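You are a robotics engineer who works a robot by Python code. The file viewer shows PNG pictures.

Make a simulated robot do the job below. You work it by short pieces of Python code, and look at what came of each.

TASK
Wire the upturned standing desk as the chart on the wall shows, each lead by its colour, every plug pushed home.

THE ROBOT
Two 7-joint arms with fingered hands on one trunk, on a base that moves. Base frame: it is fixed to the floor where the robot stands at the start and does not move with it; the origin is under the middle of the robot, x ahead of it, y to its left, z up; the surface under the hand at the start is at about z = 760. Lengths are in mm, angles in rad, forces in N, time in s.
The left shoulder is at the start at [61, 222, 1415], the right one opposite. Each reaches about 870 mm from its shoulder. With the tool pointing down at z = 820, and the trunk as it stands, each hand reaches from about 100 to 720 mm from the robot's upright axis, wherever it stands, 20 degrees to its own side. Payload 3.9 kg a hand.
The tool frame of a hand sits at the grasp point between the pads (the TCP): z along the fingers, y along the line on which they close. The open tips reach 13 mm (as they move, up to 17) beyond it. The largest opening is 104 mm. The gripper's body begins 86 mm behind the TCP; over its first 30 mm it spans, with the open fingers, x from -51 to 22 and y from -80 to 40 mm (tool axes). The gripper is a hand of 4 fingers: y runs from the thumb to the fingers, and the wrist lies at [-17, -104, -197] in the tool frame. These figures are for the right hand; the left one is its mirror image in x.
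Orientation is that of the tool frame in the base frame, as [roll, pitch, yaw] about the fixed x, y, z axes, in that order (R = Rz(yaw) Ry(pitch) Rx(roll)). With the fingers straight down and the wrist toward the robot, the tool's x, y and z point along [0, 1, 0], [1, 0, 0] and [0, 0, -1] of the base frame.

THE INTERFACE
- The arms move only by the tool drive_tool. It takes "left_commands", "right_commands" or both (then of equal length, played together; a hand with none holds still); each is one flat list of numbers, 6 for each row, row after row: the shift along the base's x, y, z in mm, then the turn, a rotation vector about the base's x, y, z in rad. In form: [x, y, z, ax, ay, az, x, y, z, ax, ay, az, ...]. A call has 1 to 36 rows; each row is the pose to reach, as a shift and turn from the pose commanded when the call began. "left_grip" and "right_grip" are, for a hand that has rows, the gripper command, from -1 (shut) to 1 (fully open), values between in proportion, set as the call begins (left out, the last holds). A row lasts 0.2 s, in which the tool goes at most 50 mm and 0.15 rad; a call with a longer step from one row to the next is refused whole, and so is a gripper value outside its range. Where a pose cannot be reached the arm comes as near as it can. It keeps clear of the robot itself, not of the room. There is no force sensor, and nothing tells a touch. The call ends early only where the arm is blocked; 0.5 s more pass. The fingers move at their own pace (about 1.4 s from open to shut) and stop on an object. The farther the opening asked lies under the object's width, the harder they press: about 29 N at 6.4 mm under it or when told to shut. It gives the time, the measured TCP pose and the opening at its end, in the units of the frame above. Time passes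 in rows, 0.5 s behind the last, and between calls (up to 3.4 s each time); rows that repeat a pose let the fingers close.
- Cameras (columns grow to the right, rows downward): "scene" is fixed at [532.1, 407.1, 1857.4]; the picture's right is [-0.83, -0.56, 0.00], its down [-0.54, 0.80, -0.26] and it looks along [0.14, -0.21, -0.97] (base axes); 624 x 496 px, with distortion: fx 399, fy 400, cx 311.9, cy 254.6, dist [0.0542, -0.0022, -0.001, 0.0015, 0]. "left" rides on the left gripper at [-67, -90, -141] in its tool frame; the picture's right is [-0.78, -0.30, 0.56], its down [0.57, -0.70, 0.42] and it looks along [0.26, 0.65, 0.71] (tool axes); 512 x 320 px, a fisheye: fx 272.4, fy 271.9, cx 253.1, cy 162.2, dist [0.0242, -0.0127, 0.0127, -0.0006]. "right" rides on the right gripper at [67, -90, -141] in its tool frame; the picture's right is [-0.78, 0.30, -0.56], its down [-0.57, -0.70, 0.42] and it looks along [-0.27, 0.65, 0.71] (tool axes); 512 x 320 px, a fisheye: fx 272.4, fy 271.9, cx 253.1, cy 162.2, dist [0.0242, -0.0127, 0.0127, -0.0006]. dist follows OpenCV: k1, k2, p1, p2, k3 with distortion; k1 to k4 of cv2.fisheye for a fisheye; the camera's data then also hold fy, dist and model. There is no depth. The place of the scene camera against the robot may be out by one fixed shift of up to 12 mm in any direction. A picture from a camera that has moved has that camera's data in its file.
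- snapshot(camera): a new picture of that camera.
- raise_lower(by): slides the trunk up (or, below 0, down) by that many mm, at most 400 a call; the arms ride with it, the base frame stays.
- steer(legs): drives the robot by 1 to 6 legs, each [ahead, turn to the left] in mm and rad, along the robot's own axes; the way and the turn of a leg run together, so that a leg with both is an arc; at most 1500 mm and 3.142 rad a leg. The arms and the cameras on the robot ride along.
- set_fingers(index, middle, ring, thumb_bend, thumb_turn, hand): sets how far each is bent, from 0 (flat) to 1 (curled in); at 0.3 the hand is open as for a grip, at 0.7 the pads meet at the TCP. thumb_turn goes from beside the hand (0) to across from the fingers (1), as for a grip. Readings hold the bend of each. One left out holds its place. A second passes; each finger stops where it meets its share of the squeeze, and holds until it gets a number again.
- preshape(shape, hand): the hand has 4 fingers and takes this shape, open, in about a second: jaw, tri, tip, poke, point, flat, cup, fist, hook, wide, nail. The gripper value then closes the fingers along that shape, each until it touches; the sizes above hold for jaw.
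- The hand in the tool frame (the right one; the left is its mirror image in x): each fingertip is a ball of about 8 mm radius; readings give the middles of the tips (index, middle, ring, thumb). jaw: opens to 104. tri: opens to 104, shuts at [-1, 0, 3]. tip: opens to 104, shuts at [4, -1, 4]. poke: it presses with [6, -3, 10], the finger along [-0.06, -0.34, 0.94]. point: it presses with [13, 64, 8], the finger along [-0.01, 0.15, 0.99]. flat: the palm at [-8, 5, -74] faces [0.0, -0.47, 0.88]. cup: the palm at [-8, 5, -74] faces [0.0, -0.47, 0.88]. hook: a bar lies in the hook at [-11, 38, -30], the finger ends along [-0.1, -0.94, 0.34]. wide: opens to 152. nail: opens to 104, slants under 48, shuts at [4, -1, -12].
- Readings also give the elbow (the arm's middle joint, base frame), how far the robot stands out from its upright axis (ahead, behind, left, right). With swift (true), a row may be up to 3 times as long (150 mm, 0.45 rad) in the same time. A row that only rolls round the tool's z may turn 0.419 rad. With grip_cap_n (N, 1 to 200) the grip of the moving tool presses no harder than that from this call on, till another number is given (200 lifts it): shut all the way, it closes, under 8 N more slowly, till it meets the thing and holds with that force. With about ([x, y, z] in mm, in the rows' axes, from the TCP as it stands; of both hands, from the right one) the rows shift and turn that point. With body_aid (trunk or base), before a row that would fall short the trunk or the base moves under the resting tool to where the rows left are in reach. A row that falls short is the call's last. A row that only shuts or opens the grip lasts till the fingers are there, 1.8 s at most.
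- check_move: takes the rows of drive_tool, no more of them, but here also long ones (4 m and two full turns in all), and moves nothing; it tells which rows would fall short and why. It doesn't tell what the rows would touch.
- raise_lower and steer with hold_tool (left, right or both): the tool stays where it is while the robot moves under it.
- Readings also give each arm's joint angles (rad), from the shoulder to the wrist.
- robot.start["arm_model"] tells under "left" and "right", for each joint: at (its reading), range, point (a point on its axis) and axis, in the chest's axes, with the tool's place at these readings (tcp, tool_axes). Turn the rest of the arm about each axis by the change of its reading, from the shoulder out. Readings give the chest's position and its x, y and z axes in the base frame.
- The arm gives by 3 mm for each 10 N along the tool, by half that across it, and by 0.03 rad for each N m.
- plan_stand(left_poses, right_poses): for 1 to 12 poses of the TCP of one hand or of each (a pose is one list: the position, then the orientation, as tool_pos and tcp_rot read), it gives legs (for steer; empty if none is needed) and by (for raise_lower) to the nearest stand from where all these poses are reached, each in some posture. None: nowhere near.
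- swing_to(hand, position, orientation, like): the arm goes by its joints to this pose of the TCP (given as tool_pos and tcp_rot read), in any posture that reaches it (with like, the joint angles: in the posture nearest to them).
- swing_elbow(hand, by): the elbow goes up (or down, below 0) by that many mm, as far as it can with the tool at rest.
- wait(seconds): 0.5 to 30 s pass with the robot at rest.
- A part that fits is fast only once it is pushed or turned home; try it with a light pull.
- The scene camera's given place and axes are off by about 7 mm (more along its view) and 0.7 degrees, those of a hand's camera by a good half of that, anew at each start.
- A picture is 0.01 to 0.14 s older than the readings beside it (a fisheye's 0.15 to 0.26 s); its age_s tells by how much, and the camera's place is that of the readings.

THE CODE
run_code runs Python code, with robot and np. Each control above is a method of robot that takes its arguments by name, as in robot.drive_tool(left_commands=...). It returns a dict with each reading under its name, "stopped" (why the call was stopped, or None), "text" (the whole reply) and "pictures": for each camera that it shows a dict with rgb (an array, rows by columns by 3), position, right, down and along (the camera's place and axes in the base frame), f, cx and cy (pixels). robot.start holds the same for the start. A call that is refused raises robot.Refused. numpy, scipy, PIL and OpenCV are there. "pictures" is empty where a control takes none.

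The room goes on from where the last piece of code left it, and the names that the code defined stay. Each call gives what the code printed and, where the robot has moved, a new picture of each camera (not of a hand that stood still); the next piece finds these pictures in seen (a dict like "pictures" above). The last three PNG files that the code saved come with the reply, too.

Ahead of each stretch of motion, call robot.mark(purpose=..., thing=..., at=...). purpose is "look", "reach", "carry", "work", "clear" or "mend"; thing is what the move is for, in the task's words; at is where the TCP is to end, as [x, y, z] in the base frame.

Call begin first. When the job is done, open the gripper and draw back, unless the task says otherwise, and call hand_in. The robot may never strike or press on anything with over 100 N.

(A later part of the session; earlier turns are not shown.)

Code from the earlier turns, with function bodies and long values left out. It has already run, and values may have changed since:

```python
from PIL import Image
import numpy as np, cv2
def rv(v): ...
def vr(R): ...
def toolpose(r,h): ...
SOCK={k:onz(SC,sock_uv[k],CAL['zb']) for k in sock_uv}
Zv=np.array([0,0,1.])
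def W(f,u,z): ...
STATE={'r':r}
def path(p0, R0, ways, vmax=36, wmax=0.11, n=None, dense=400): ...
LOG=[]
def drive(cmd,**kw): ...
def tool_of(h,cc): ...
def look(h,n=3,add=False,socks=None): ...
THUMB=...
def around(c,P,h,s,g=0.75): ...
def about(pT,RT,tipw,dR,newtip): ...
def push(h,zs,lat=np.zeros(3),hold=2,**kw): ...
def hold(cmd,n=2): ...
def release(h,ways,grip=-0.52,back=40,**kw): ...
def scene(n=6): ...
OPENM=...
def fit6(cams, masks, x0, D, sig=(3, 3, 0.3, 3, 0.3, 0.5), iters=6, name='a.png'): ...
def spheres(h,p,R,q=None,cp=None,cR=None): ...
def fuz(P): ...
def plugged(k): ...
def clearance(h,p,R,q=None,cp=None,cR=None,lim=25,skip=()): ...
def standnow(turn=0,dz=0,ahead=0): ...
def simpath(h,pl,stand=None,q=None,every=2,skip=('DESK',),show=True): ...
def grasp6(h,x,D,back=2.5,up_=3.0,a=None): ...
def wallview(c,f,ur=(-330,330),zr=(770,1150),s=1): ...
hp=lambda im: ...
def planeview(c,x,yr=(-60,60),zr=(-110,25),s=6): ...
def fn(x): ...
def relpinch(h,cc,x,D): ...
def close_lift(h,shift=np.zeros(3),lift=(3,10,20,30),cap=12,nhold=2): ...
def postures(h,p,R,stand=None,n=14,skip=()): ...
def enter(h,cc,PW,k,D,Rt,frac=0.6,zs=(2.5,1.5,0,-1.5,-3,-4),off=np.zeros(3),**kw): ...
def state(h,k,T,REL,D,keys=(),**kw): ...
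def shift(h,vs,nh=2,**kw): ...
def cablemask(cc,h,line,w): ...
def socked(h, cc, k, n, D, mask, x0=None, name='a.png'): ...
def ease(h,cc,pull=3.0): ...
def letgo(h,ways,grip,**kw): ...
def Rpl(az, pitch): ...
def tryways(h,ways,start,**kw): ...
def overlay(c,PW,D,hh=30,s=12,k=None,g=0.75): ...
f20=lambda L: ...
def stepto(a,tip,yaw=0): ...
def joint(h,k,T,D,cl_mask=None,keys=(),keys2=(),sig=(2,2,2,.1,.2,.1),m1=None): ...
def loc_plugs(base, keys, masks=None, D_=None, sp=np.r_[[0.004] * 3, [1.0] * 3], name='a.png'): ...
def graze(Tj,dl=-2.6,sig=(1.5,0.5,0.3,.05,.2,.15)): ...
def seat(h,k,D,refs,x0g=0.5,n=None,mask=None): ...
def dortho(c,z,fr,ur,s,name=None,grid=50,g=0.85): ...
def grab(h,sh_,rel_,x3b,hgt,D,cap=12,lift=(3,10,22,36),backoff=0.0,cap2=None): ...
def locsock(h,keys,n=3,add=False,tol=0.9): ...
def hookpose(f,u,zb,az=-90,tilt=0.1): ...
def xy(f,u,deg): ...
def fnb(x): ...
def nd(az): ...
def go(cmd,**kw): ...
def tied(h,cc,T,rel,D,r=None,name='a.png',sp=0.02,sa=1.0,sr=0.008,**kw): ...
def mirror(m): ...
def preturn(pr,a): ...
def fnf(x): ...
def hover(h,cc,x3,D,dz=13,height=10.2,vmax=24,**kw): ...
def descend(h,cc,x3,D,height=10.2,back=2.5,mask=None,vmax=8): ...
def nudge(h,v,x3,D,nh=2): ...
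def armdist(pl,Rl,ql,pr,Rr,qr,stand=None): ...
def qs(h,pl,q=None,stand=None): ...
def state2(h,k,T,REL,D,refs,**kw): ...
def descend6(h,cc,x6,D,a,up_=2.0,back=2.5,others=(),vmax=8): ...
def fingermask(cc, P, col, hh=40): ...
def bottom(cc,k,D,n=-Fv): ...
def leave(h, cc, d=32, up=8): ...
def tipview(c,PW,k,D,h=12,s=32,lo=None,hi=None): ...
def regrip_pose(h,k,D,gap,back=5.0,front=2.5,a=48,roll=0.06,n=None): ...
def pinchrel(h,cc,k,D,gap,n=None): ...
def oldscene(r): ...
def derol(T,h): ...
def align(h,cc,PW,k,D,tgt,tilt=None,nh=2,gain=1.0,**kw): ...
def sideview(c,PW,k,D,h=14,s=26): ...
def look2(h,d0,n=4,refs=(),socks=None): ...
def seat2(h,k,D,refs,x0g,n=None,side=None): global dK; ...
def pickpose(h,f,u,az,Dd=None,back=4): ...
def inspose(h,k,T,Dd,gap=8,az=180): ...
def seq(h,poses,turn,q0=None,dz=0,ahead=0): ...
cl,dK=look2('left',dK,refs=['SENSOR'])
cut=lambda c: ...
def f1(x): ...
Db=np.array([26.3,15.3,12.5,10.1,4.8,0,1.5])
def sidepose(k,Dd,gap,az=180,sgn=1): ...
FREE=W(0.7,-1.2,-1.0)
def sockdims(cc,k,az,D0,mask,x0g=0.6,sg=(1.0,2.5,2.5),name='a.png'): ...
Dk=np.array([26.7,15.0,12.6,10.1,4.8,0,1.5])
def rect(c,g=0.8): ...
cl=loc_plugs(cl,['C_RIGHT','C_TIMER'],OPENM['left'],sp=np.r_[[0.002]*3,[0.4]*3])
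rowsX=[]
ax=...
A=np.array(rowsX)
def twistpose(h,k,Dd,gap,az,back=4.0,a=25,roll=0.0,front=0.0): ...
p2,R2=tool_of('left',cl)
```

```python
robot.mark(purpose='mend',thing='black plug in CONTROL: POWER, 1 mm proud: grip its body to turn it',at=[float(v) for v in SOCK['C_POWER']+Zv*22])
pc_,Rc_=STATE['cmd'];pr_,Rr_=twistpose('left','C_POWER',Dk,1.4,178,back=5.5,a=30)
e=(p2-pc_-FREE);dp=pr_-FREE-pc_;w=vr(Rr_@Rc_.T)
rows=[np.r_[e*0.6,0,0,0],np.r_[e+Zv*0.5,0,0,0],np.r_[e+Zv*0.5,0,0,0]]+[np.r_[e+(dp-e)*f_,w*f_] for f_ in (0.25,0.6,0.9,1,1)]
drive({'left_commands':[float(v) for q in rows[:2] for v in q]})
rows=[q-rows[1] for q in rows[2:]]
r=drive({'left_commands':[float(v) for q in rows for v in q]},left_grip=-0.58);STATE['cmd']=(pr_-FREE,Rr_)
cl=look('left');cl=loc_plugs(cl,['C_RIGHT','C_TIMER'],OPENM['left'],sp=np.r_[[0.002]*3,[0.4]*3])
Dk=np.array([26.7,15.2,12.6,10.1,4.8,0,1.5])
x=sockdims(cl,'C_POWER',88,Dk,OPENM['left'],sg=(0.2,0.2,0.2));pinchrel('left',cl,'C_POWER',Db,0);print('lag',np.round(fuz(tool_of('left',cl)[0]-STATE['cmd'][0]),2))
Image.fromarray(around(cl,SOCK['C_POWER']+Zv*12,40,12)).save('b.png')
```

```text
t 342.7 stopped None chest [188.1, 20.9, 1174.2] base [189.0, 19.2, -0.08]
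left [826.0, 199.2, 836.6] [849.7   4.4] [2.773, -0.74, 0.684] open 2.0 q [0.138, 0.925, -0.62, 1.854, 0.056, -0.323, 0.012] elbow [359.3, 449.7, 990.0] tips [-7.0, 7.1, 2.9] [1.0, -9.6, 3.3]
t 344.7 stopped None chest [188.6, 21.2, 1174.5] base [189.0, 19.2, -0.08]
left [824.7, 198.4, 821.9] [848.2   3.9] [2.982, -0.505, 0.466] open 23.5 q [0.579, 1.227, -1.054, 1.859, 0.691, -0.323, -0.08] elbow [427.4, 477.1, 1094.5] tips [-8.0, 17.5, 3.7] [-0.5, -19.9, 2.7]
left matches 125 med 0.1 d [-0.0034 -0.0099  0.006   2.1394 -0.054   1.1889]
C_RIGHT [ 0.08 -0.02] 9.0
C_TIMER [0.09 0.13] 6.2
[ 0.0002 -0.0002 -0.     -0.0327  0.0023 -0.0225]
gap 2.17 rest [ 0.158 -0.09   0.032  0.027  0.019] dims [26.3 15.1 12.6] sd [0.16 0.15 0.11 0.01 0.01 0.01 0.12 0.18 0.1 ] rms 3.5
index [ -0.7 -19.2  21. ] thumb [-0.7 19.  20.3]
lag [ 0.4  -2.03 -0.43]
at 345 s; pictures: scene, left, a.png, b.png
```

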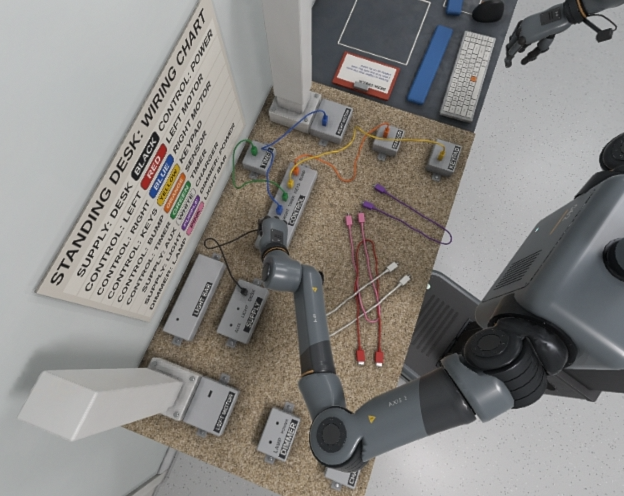

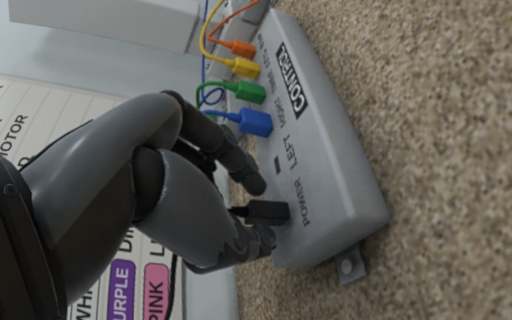

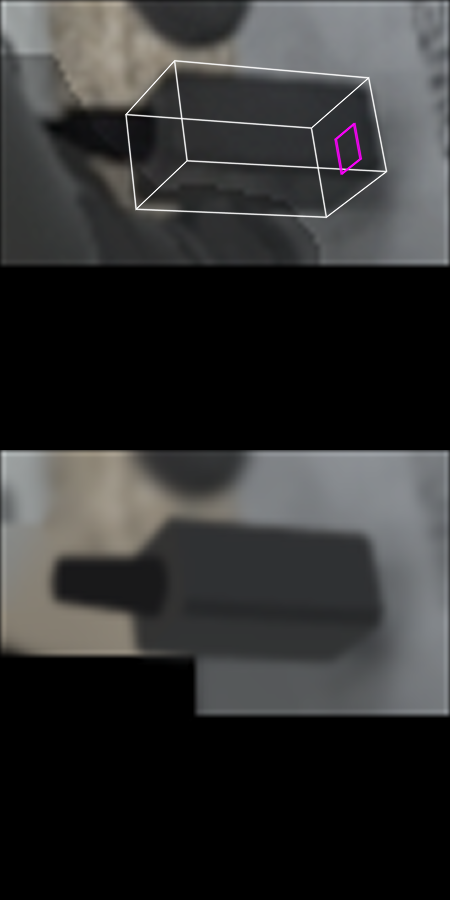

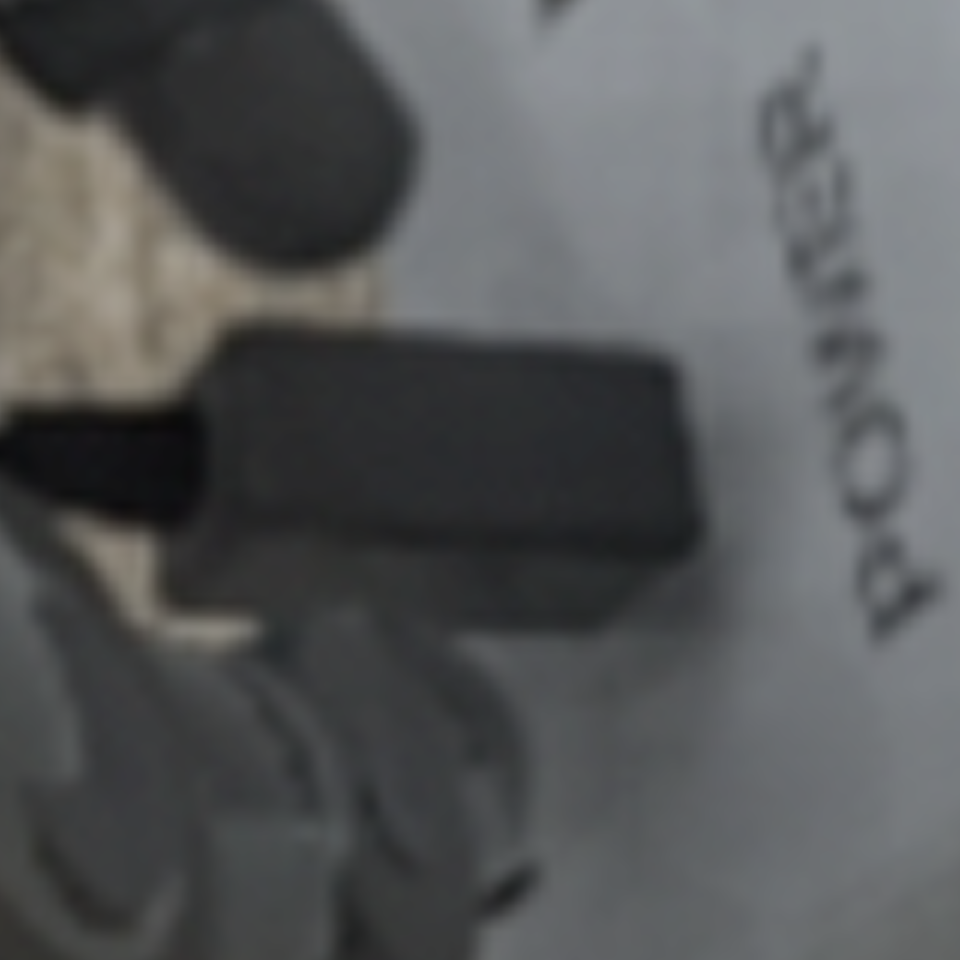

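```python
def twist(h,k,ang,pre=0,dz=0,n=None,nh=1,**kw):
    pc_,Rc_=STATE['cmd'];n=n or int(np.ceil(abs(ang)/0.12))+1;rows=[np.zeros(6)]*pre;ctr=SOCK[k]-FREE
    for f_ in (1-np.cos(np.linspace(0,np.pi,n+1)[1:]))/2*0.5+np.linspace(0,1,n+1)[1:]*0.5:
        Q=rv(Zv*ang*f_);rows.append(np.r_[ctr+Q@(pc_-ctr)-pc_+Zv*dz*f_,Zv*ang*f_])
    rows+=[rows[-1]]*nh
    r=drive({h+'_commands':[float(v) for q in rows for v in q]},**kw);STATE['cmd']=(pc_+rows[-1][:3],rv(Zv*ang)@Rc_);return r
def gauge(r=None):
    r=r or STATE['r'];return np.round(np.array(r['chest axes'][2][:2])*1e4)
r=twist('left','C_POWER',np.radians(25),pre=3,left_grip=-1,grip_cap_n=20)
cl=look('left');cl=loc_plugs(cl,['C_RIGHT','C_TIMER'],OPENM['left'],sp=np.r_[[0.002]*3,[0.4]*3])
for az in (90,113): x=sockdims(cl,'C_POWER',az,Dk,THUMB['left'],x0g=2,sg=(0.2,0.2,0.2))
pinchrel('left',cl,'C_POWER',Db,0);print('lag',np.round(fuz(tool_of('left',cl)[0]-STATE['cmd'][0]),2),gauge())
Image.fromarray(around(cl,SOCK['C_POWER']+Zv*12,40,12)).save('b.png')
```

```text
t 347.9 stopped None chest [189.6, 22.3, 1174.4] base [189.0, 19.2, -0.08]
left [824.2, 197.2, 821.3] [847.5   2.9] [2.983, -0.499, 0.896] open 4.1 q [0.349, 0.948, -0.782, 1.871, 0.168, -0.768, 0.36] elbow [404.4, 444.9, 1013.0] tips [-7.9, 8.4, 4.5] [3.6, -11.2, 2.6]
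left matches 109 med 0.12 d [ 0.0021  0.0018 -0.0024  0.499   0.9515  1.3486]
C_RIGHT [ 0.12 -0.27] 10.7
C_TIMER [0.09 0.27] 7.0
[ 0.0002 -0.0002 -0.0001 -0.0626  0.1104 -0.1266]
gap 2.91 rest [ 0.049  0.025 -0.035 -0.004 -0.178] dims [26.4 15.1 12.3] sd [0.2  0.19 0.12 0.01 0.01 0.02 0.15 0.19 0.12] rms 4.7
gap 2.86 rest [ 0.097  0.079 -0.031 -0.008  0.208] dims [26.5 15.1 12.4] sd [0.21 0.19 0.13 0.01 0.01 0.02 0.16 0.19 0.12] rms 4.9
index [  2.  -11.7  18.2] thumb [-1.7 10.4 22.6]
lag [ 0.16 -3.64 -1.37] [ 3. -5.]
at 348 s; pictures: scene, left, a.png, b.png
```

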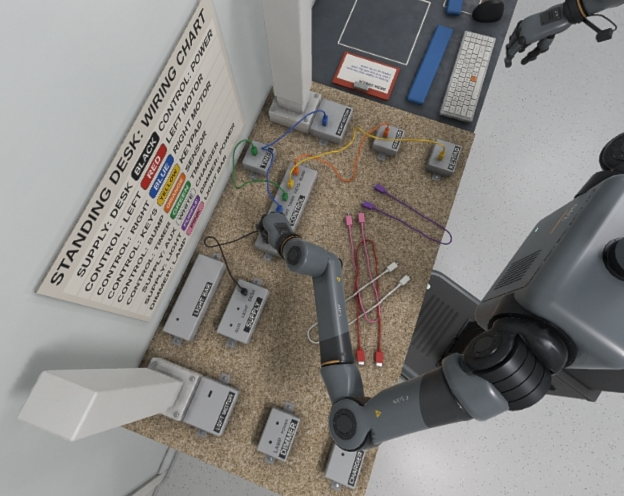

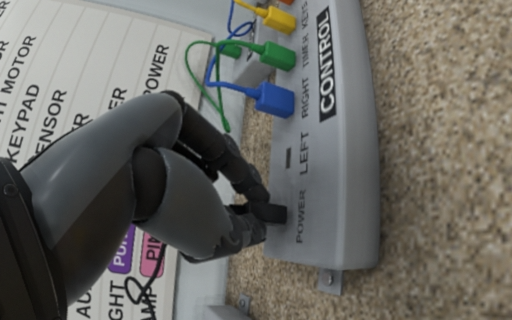

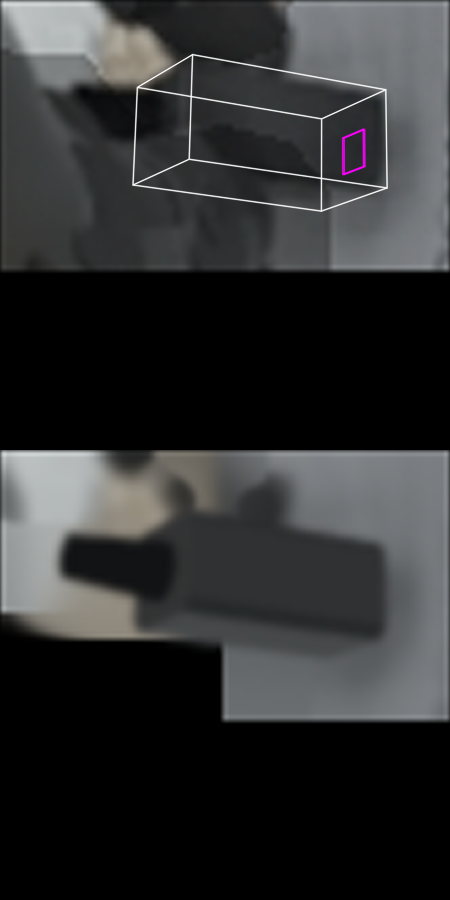

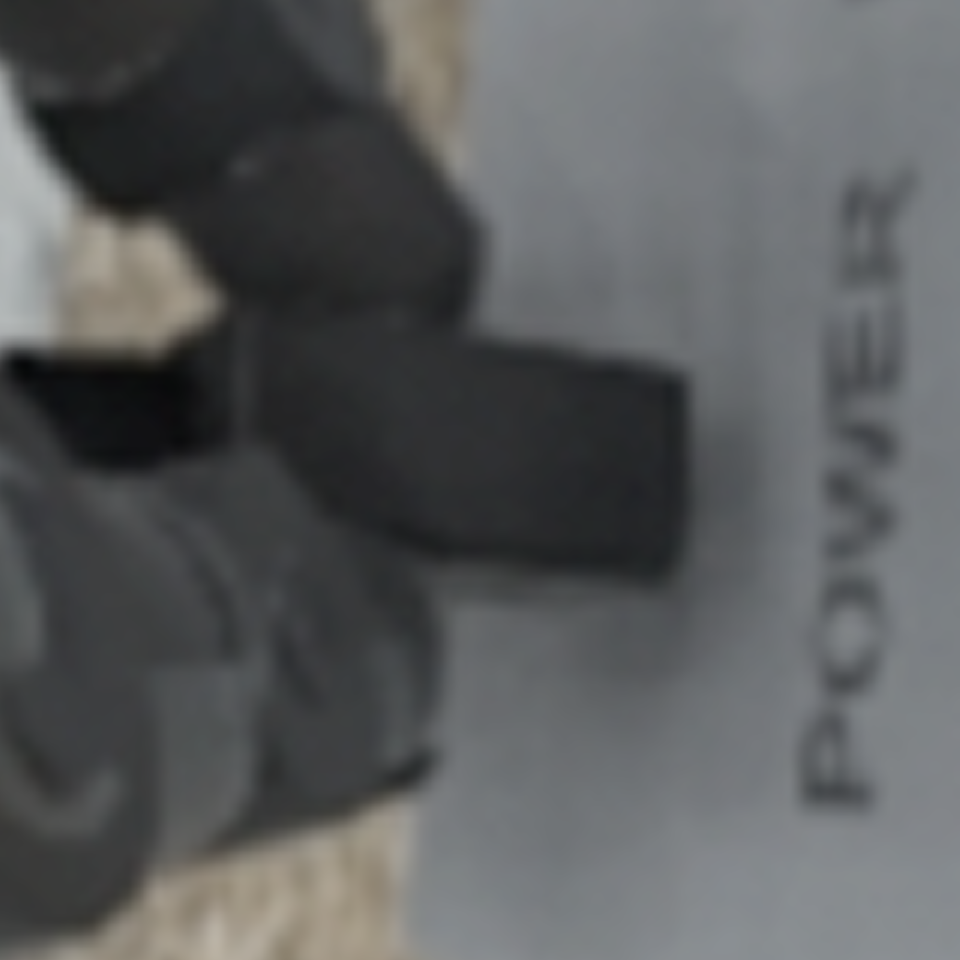

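```python
r=shift('left',[W(0,0.6,2.5),W(0,0.8,5)],nh=0)
print(gauge())
r=twist('left','C_POWER',np.radians(35))
cl=look('left');cl=loc_plugs(cl,['C_RIGHT','C_TIMER'],OPENM['left'],sp=np.r_[[0.002]*3,[0.4]*3])
for az in (110,140): x=sockdims(cl,'C_POWER',az,Dk,THUMB['left'],x0g=6,sg=(0.2,0.2,0.2))
pinchrel('left',cl,'C_POWER',Db,0);print('lag',np.round(fuz(tool_of('left',cl)[0]-STATE['cmd'][0]),2),gauge())
Image.fromarray(around(cl,SOCK['C_POWER']+Zv*12,40,12)).save('b.png')
```

```text
t 348.7 stopped None chest [190.2, 21.7, 1173.6] base [189.0, 19.2, -0.08]
left [824.9, 196.9, 821.9] [848.1   2.4] [2.985, -0.492, 0.899] open 3.9 q [0.349, 0.955, -0.778, 1.88, 0.176, -0.775, 0.361] elbow [403.3, 447.8, 1013.3] tips [-7.9, 8.4, 4.5] [4.2, -10.7, 3.1]
[15. -3.]
t 350.7 stopped None chest [190.2, 21.5, 1173.8] base [189.0, 19.2, -0.08]
left [824.3, 198.8, 824.0] [847.9   4.4] [2.981, -0.503, 1.514] open 3.9 q [0.41, 0.627, -0.761, 1.73, -0.166, -1.346, 0.737] elbow [430.8, 365.4, 959.3] tips [-7.9, 8.4, 4.5] [4.2, -10.7, 3.1]
left matches 91 med 0.1 d [ 0.0032  0.0123 -0.0038 -1.0373 -0.1073  1.4601]
C_RIGHT [ 0.28 -0.27] 7.8
C_TIMER [-0.03  0.21] 7.4
[ 0.0001 -0.0003  0.0002 -0.1777  0.1655 -0.2798]
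gap 4.22 rest [ 0.19  -0.437  0.018  0.01  -0.024] dims [26.5 15.1 12.5] sd [0.23 0.17 0.12 0.01 0.02 0.02 0.17 0.19 0.16] rms 7.9
gap 5.13 rest [ 0.005  0.113  0.008 -0.     0.1  ] dims [26.5 15.1 12.1] sd [0.22 0.17 0.12 0.01 0.01 0.02 0.16 0.19 0.11] rms 4.7
index [ 7.7 -7.4 21.3] thumb [-7.3  9.  25.6]
lag [ 1.46 -3.2  -3.28] [15. -4.]
at 351 s; pictures: scene, left, a.png, b.png
```

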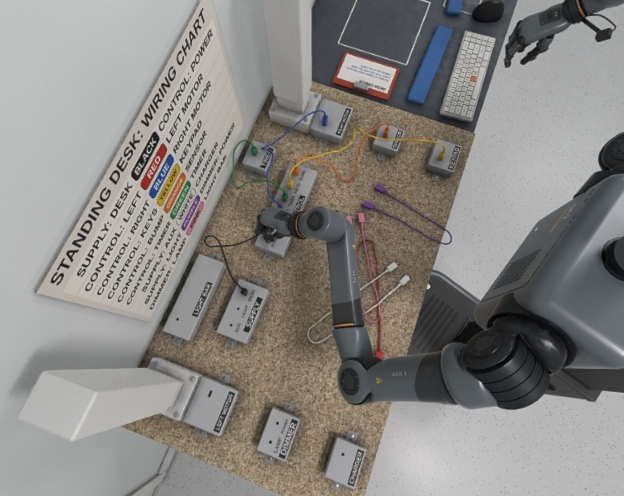

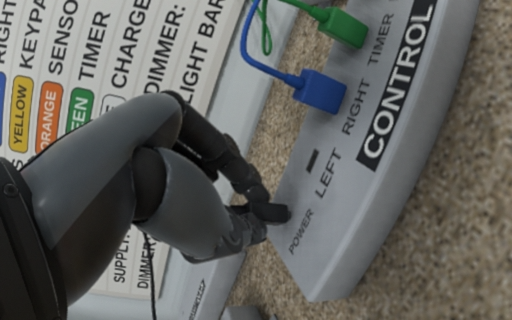

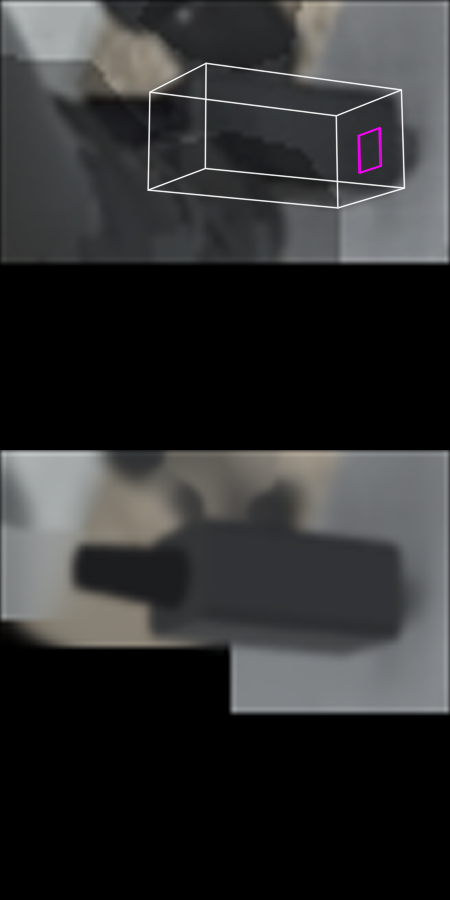

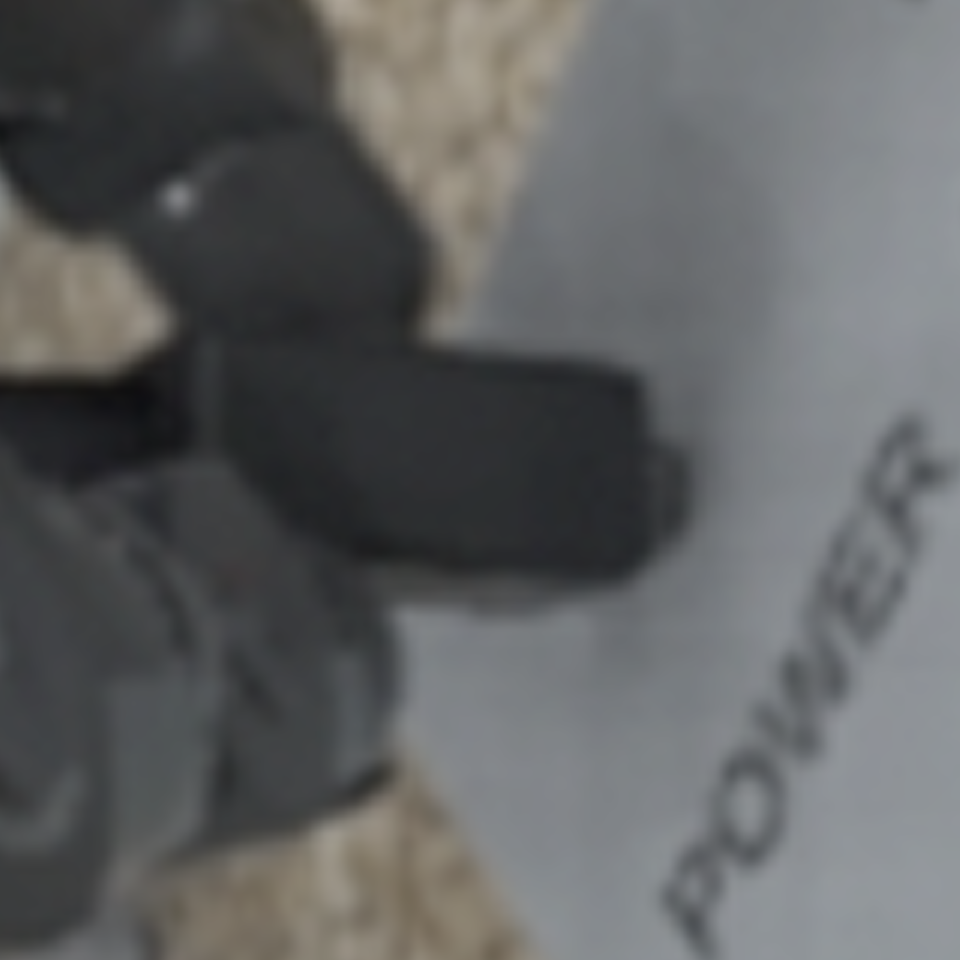

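```python
p2,R2=tool_of('left',cl);ang=np.radians(45)
ws=[(SOCK['C_POWER']+rv(Zv*ang*f_)@(p2-SOCK['C_POWER']),rv(Zv*ang*f_)@R2) for f_ in (0.33,0.66,1)]
t_=tryways('left',ws,(p2,R2),vmax=20,wmax=0.12);print(t_);simpath('left',path(p2,R2,ws,vmax=20,wmax=0.12),every=3)
if 'every row' in t_[1]:
    r=twist('left','C_POWER',ang,dz=-1.0)
    cl=look('left')
    x=sockdims(cl,'C_POWER',180,Dk,THUMB['left'],x0g=6,sg=(0.2,0.2,0.2))
    pinchrel('left',cl,'C_POWER',Db,0);print('lag',np.round(fuz(tool_of('left',cl)[0]-STATE['cmd'][0]),2),gauge())
    Image.fromarray(around(cl,SOCK['C_POWER']+Zv*12,40,12)).save('b.png')
```

```text
(10, 'every row is in reach')
0 [848.   4. 823.] [ 0.42  0.6  -0.75  1.71 -0.17 -1.38  0.75] e 0 elb [504. 252. 957.] {'CONTROL': ('th1', 14)}
3 [848.   4. 823.] [ 0.5   0.45 -0.73  1.54 -0.25 -1.6   0.91] e 0 elb [513. 204. 950.] {'CONTROL': ('th1', 14)}
6 [848.   4. 823.] [ 0.59  0.29 -0.67  1.32 -0.31 -1.78  1.06] e 0 elb [523. 151. 954.] {'CONTROL': ('th1', 14)}
8 [848.   4. 823.] [ 0.63  0.23 -0.62  1.21 -0.34 -1.83  1.11] e 0 elb [525. 130. 958.] {'CONTROL': ('th1', 14)}
t 352.6 stopped None chest [189.4, 20.7, 1174.7] base [189.0, 19.2, -0.08]
left [824.9, 198.5, 825.7] [848.4   4. ] [2.978, -0.499, 2.295] open 3.9 q [0.658, 0.265, -0.688, 1.222, -0.271, -1.855, 1.148] elbow [484.8, 253.0, 964.0] tips [-7.9, 8.4, 4.5] [5.4, -11.4, 2.1]
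left matches 73 med 0.14 d [0.0183 0.005  0.0116 1.0281 2.4069 0.2297]
gap 7.29 rest [ 0.395  0.032 -0.017  0.002  0.041] dims [26.4 15.1 12.2] sd [0.19 0.09 0.18 0.01 0.01 0.01 0.16 0.19 0.09] rms 4.2
index [11.6 -1.1 22.6] thumb [-11.6   0.6  28.3]
lag [ 3.56 -3.16 -0.98] [ 7. -3.]
at 353 s; pictures: scene, left, a.png, b.png
```

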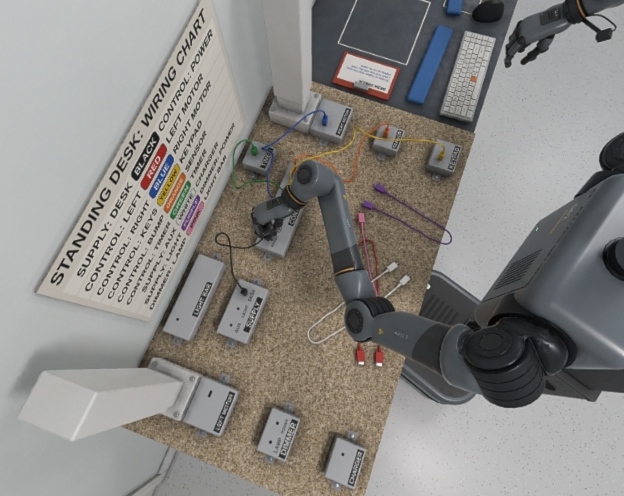

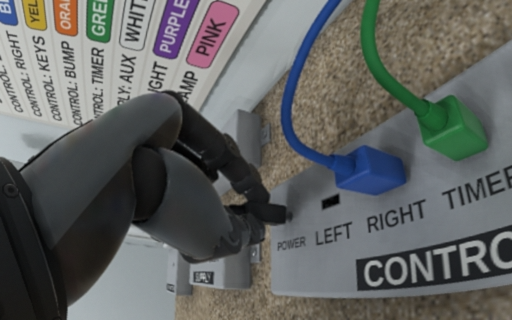

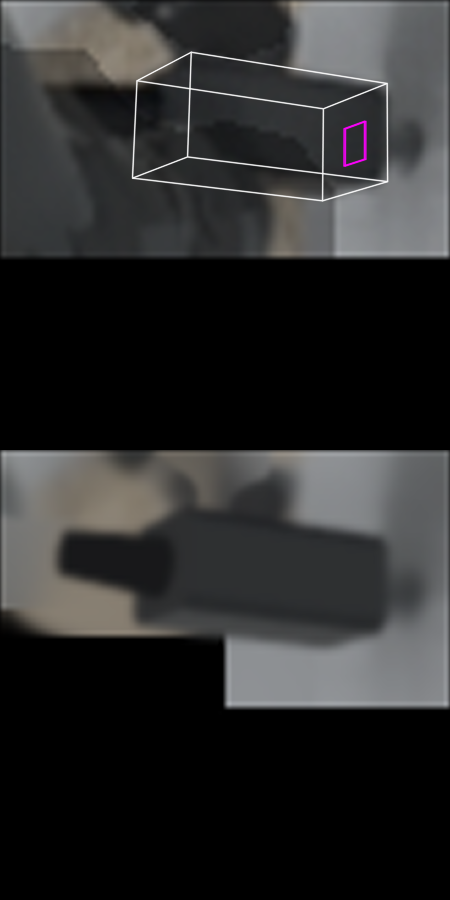

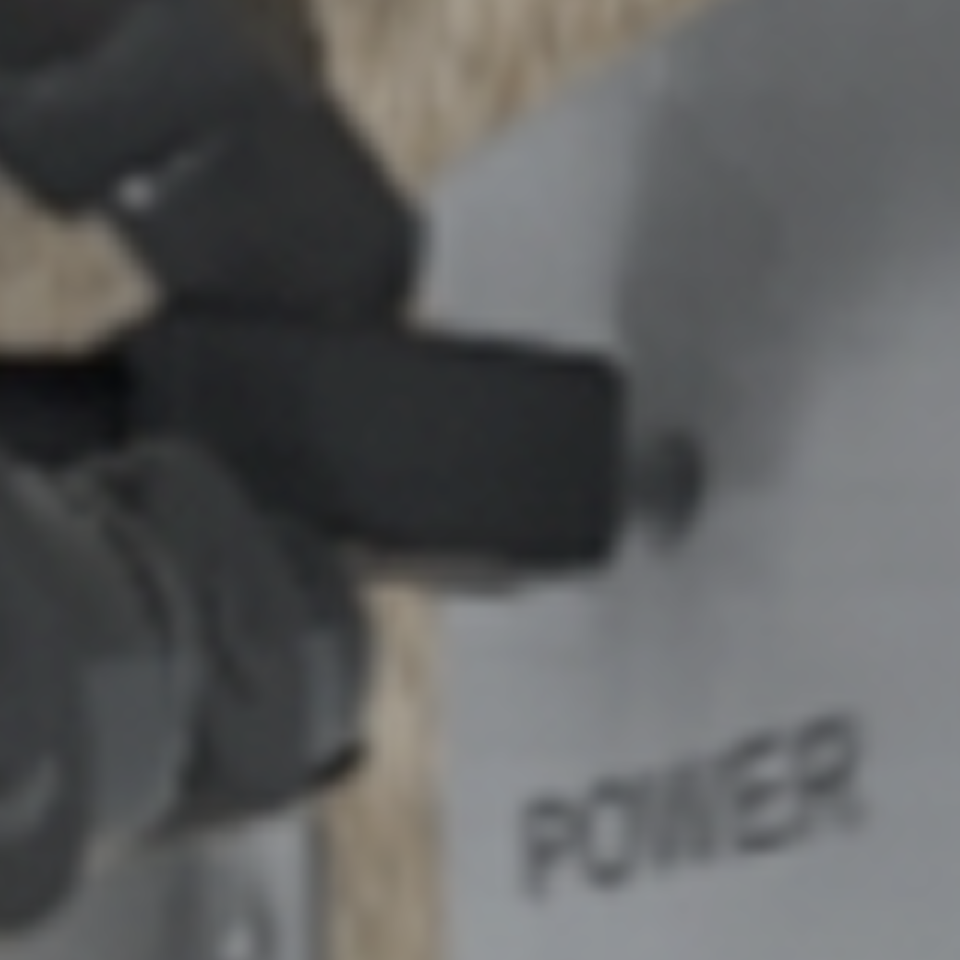

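```python
robot.mark(purpose='work',thing='black plug into CONTROL: POWER',at=[float(v) for v in SOCK['C_POWER']+Zv*18])
r=shift('left',[W(-0.3,0.5,-3),W(-0.9,1.5,-6.5),W(-1.5,2.5,-10)],nh=1,grip_cap_n=24)
def kcheck(x0g,az=180,mask=None):
    global cl,dK
    cl,dK=look2('left',dK,refs=['C_TIMER'])
    x=sockdims(cl,'C_POWER',az,Dk,THUMB['left'] if mask is None else mask,x0g=x0g,sg=(0.2,0.2,0.2))
    pinchrel('left',cl,'C_POWER',Db,0);print('lag',np.round(fuz(tool_of('left',cl)[0]-STATE['cmd'][0]),2),gauge())
    Image.fromarray(around(cl,SOCK['C_POWER']+Zv*12,40,12)).save('b.png')
dK=np.array([0.018,0.005,0.012,1.0,2.4,0.2]);kcheck(4)
```

```text
t 353.6 stopped None chest [187.1, 21.8, 1174.2] base [189.0, 19.2, -0.08]
left [824.4, 199.5, 823.0] [848.2   5. ] [2.97, -0.491, 2.303] open 3.4 q [0.653, 0.265, -0.686, 1.213, -0.278, -1.841, 1.161] elbow [486.6, 252.9, 964.2] tips [-7.9, 8.4, 4.5] [6.1, -8.9, 2.4]
left matches 92 med 0.09 d [-0.0029  0.0047  0.0021 -0.5406 -2.4787  0.5796]
gap 7.47 rest [ 0.074  0.039 -0.033 -0.017  0.01 ] dims [26.4 15.2 12.1] sd [0.22 0.12 0.18 0.01 0.02 0.02 0.16 0.19 0.11] rms 4.8
index [11.8 -0.1 20.6] thumb [-9.5  2.7 26.6]
lag [ 5.24 -4.9   6.98] [-8. -7.]
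at 354 s; pictures: scene, left, a.png, b.png
```

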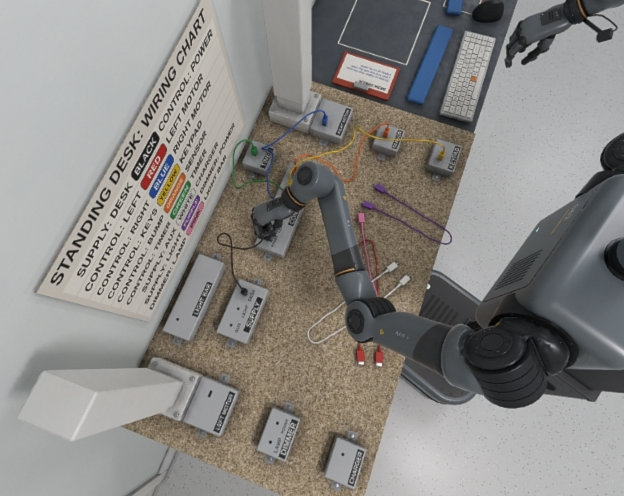

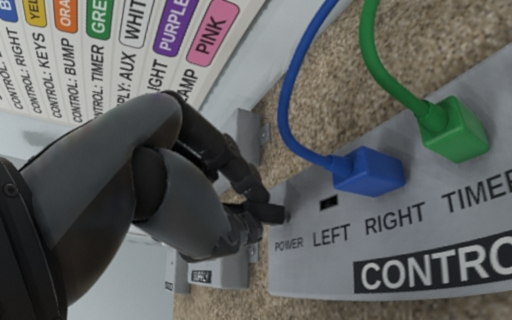

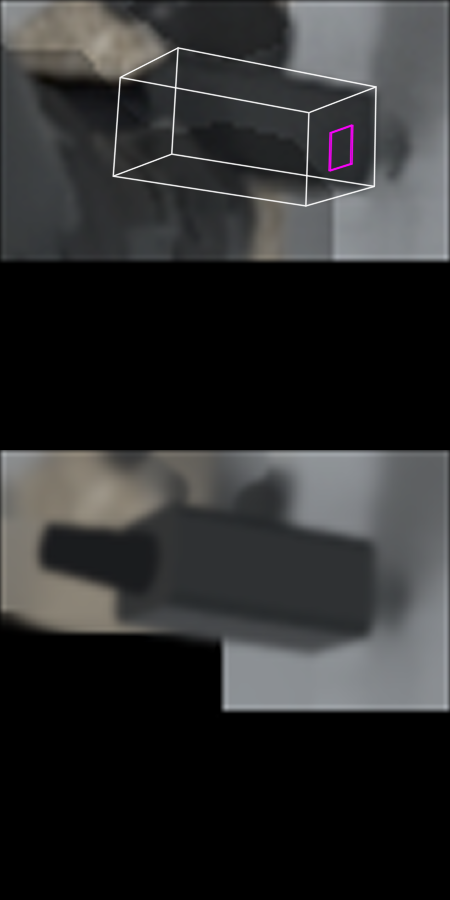

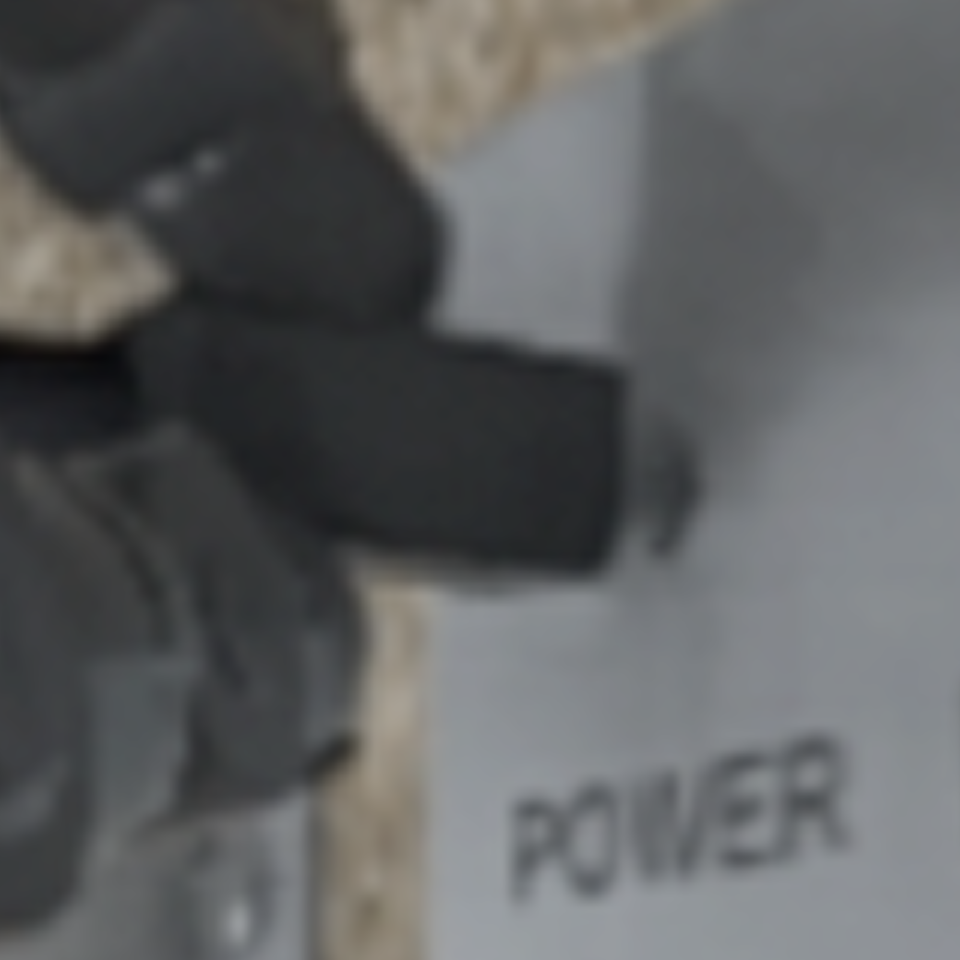

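```python
r=shift('left',[W(-1.5,-1.0,0.5),W(-3.0,-1.2,-0.5),W(-4.2,-0.8,-2.5)],nh=1,grip_cap_n=18)
kcheck(6)
```

```text
t 354.6 stopped None chest [187.5, 22.0, 1174.0] base [189.0, 19.2, -0.08]
left [820.9, 196.5, 821.5] [844.1   2.9] [2.966, -0.49, 2.307] open 3.1 q [0.644, 0.264, -0.689, 1.225, -0.286, -1.847, 1.166] elbow [481.7, 254.9, 964.5] tips [-8.2, 10.7, 3.8] [5.7, -10.0, 1.2]
left matches 98 med 0.09 d [-0.0009  0.0054 -0.0011 -0.3478 -2.057   1.8825]
gap 5.28 rest [-0.301  0.195  0.021  0.016  0.056] dims [26.5 15.2 12.2] sd [0.2  0.11 0.18 0.01 0.01 0.02 0.16 0.19 0.09] rms 4.7
index [11.4 -0.7 20.1] thumb [-13.    0.4  25.7]
lag [ 6.69 -5.06  8.03] [-4. -5.]
at 355 s; pictures: scene, left, a.png, b.png
```

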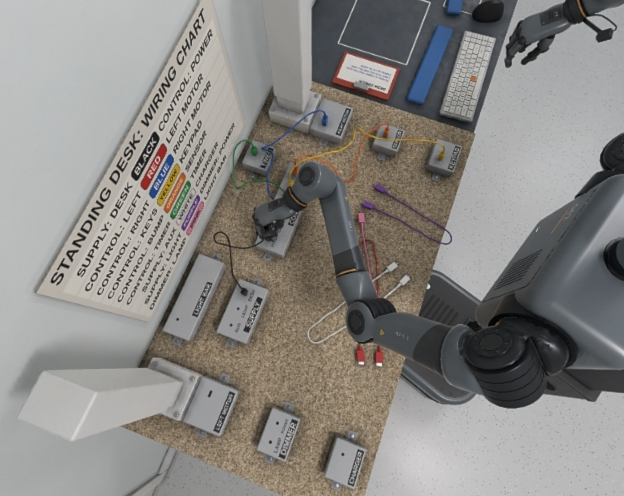

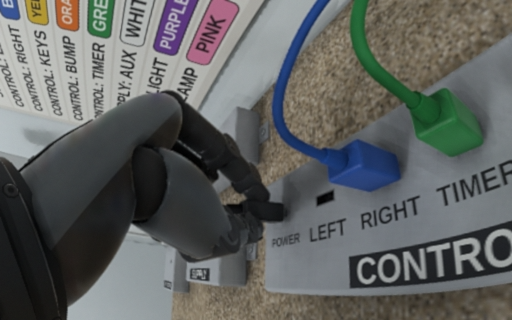

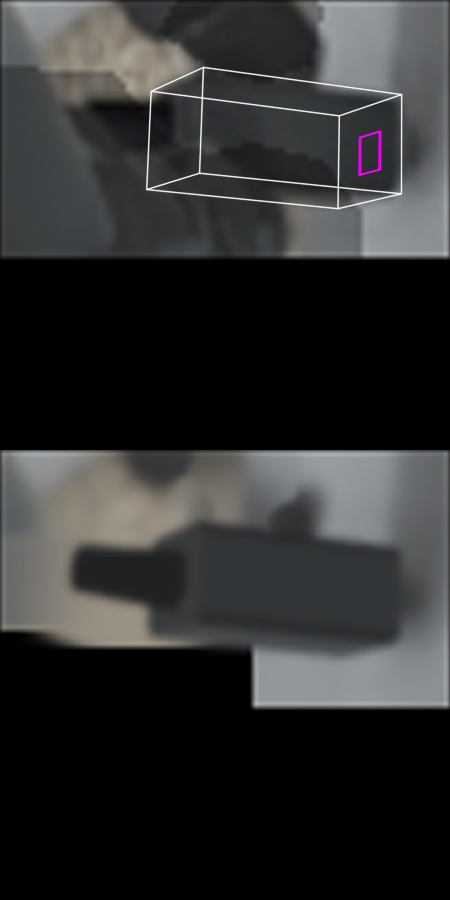

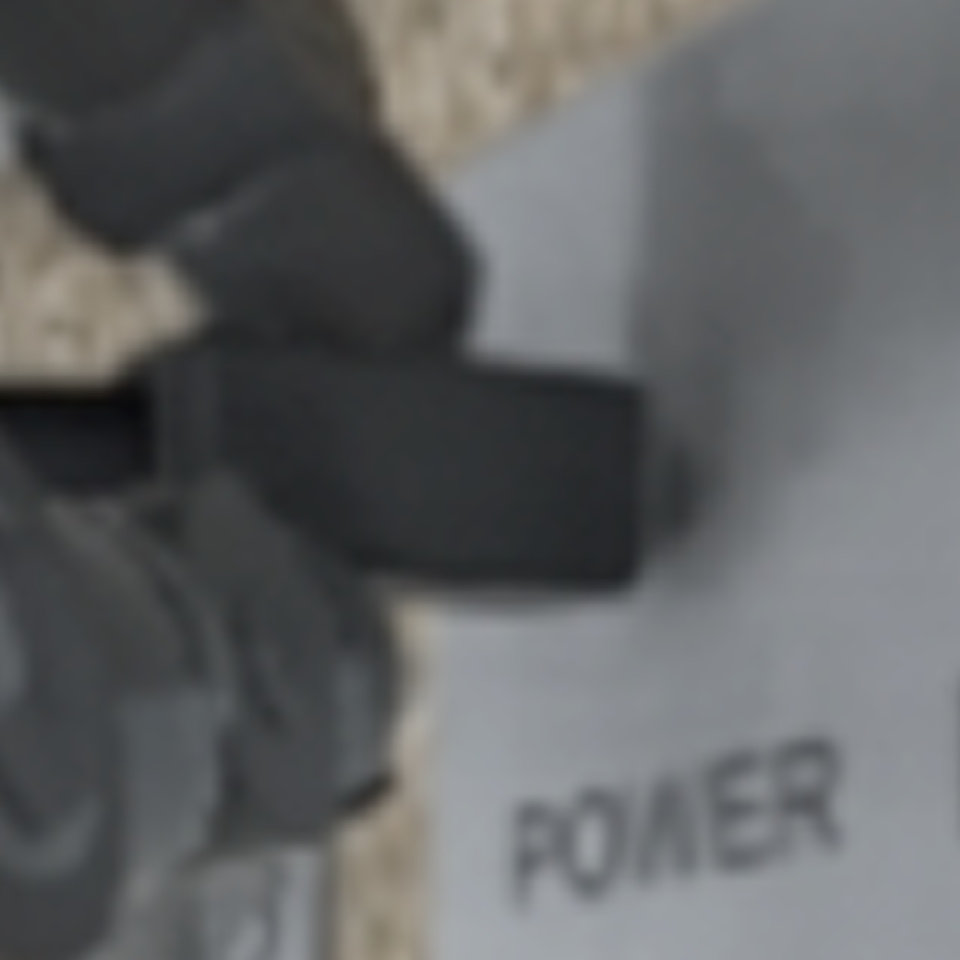

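```python
r=shift('left',[W(-0.5,0.7,-2.5),W(-1.4,1.6,-5.5),W(-2.2,2.3,-8)],nh=1,grip_cap_n=24)
kcheck(3)
```

```text
t 355.6 stopped None chest [187.5, 21.4, 1174.1] base [189.0, 19.2, -0.082]
left [820.3, 197.0, 817.2] [843.6   3.6] [2.959, -0.484, 2.304] open 3.1 q [0.635, 0.262, -0.693, 1.223, -0.291, -1.836, 1.176] elbow [479.2, 256.2, 960.9] tips [-8.2, 10.7, 3.8] [6.1, -9.1, 1.9]
left matches 93 med 0.1 d [-0.005   0.0044  0.     -0.7992 -2.2345  1.4749]
gap 1.9 rest [-0.351  0.175  0.035  0.018  0.062] dims [26.6 15.2 12.3] sd [0.2  0.11 0.19 0.01 0.02 0.02 0.15 0.19 0.11] rms 4.3
index [10.8 -0.8 16.3] thumb [-13.    1.4  21.6]
lag [ 8.3  -7.43 12.22] [ -5. -10.]
at 356 s; pictures: scene, left, a.png, b.png
```

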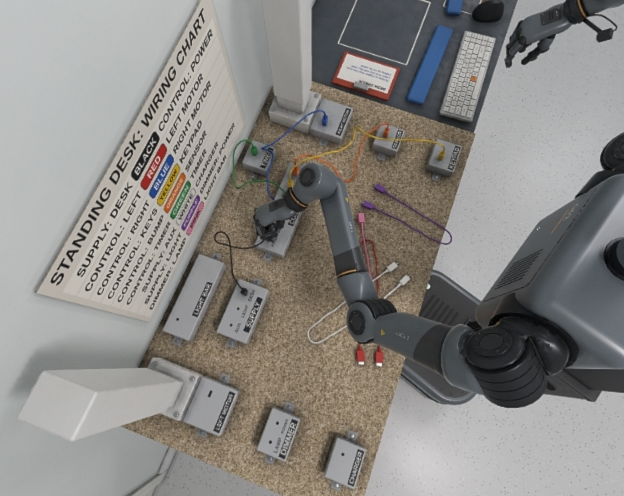

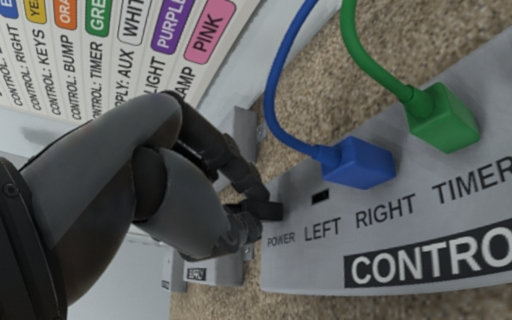

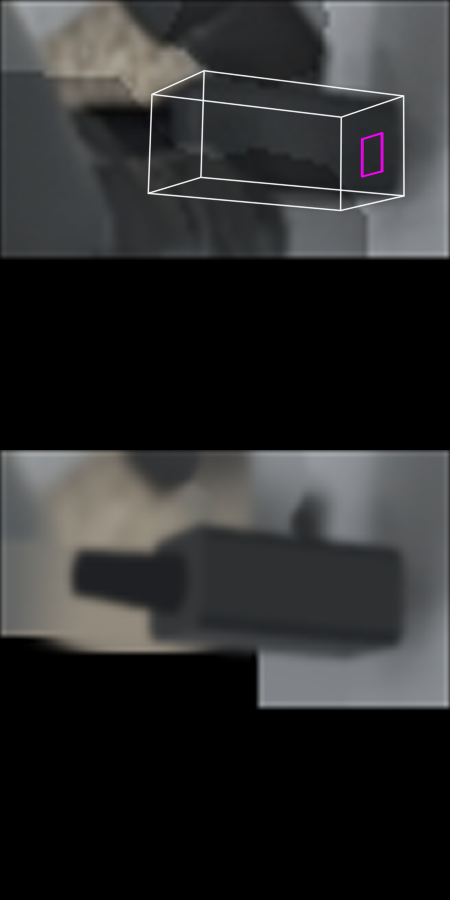

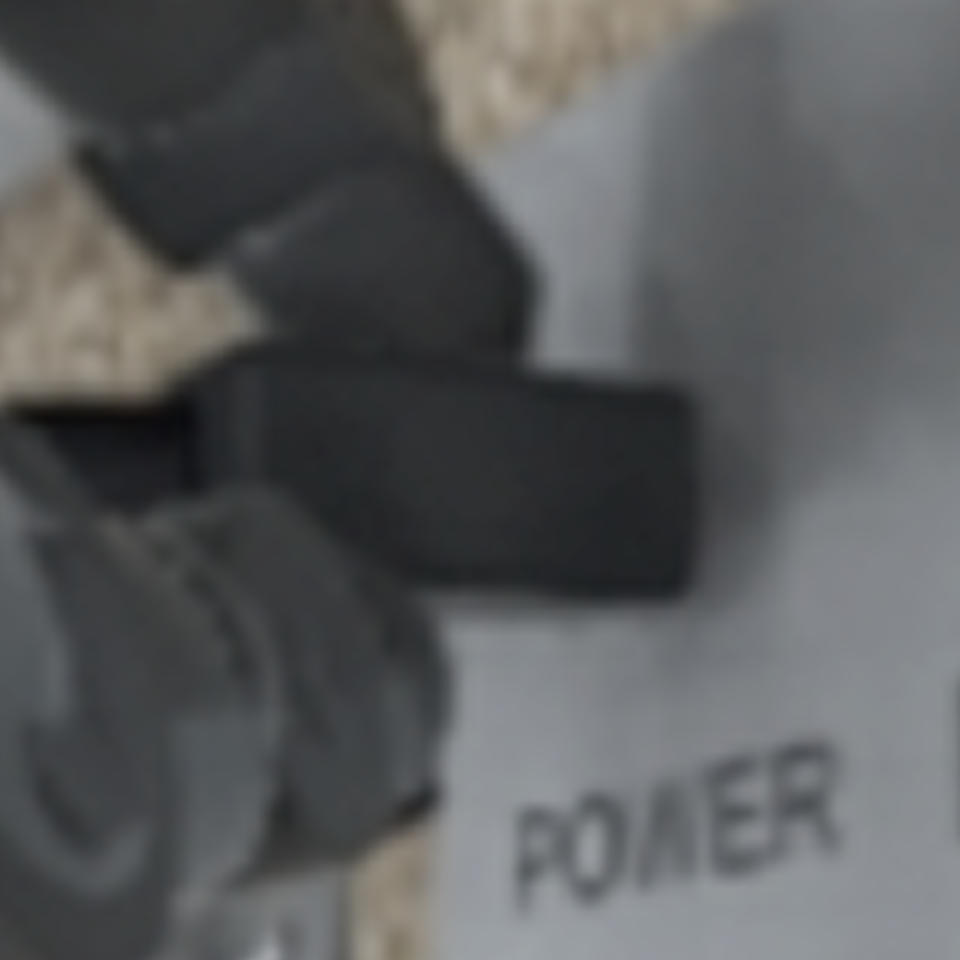

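```python
r=shift('left',[W(0.6,0.4,-2),W(0.8,1.2,-5)],nh=1)
kcheck(1)
```

```text
t 356.5 stopped None chest [188.1, 21.6, 1176.4] base [189.0, 19.2, -0.082]
left [821.3, 195.0, 815.7] [844.1   1.4] [2.959, -0.483, 2.304] open 3.0 q [0.642, 0.272, -0.714, 1.218, -0.271, -1.833, 1.192] elbow [482.0, 257.4, 961.3] tips [-7.9, 11.1, 5.2] [7.0, -7.9, 0.9]
left matches 98 med 0.09 d [-0.0024  0.0035 -0.0011  0.5213 -1.64    0.8928]
gap 1.13 rest [-0.171  0.099  0.016  0.012  0.085] dims [26.6 15.2 12.2] sd [0.21 0.13 0.18 0.01 0.02 0.02 0.16 0.19 0.12] rms 4.0
index [10.8 -1.2 12.8] thumb [-12.4   0.7  20.4]
lag [  7.3  -10.08  14.65] [-10. -15.]
at 357 s; pictures: scene, a.png, b.png
```

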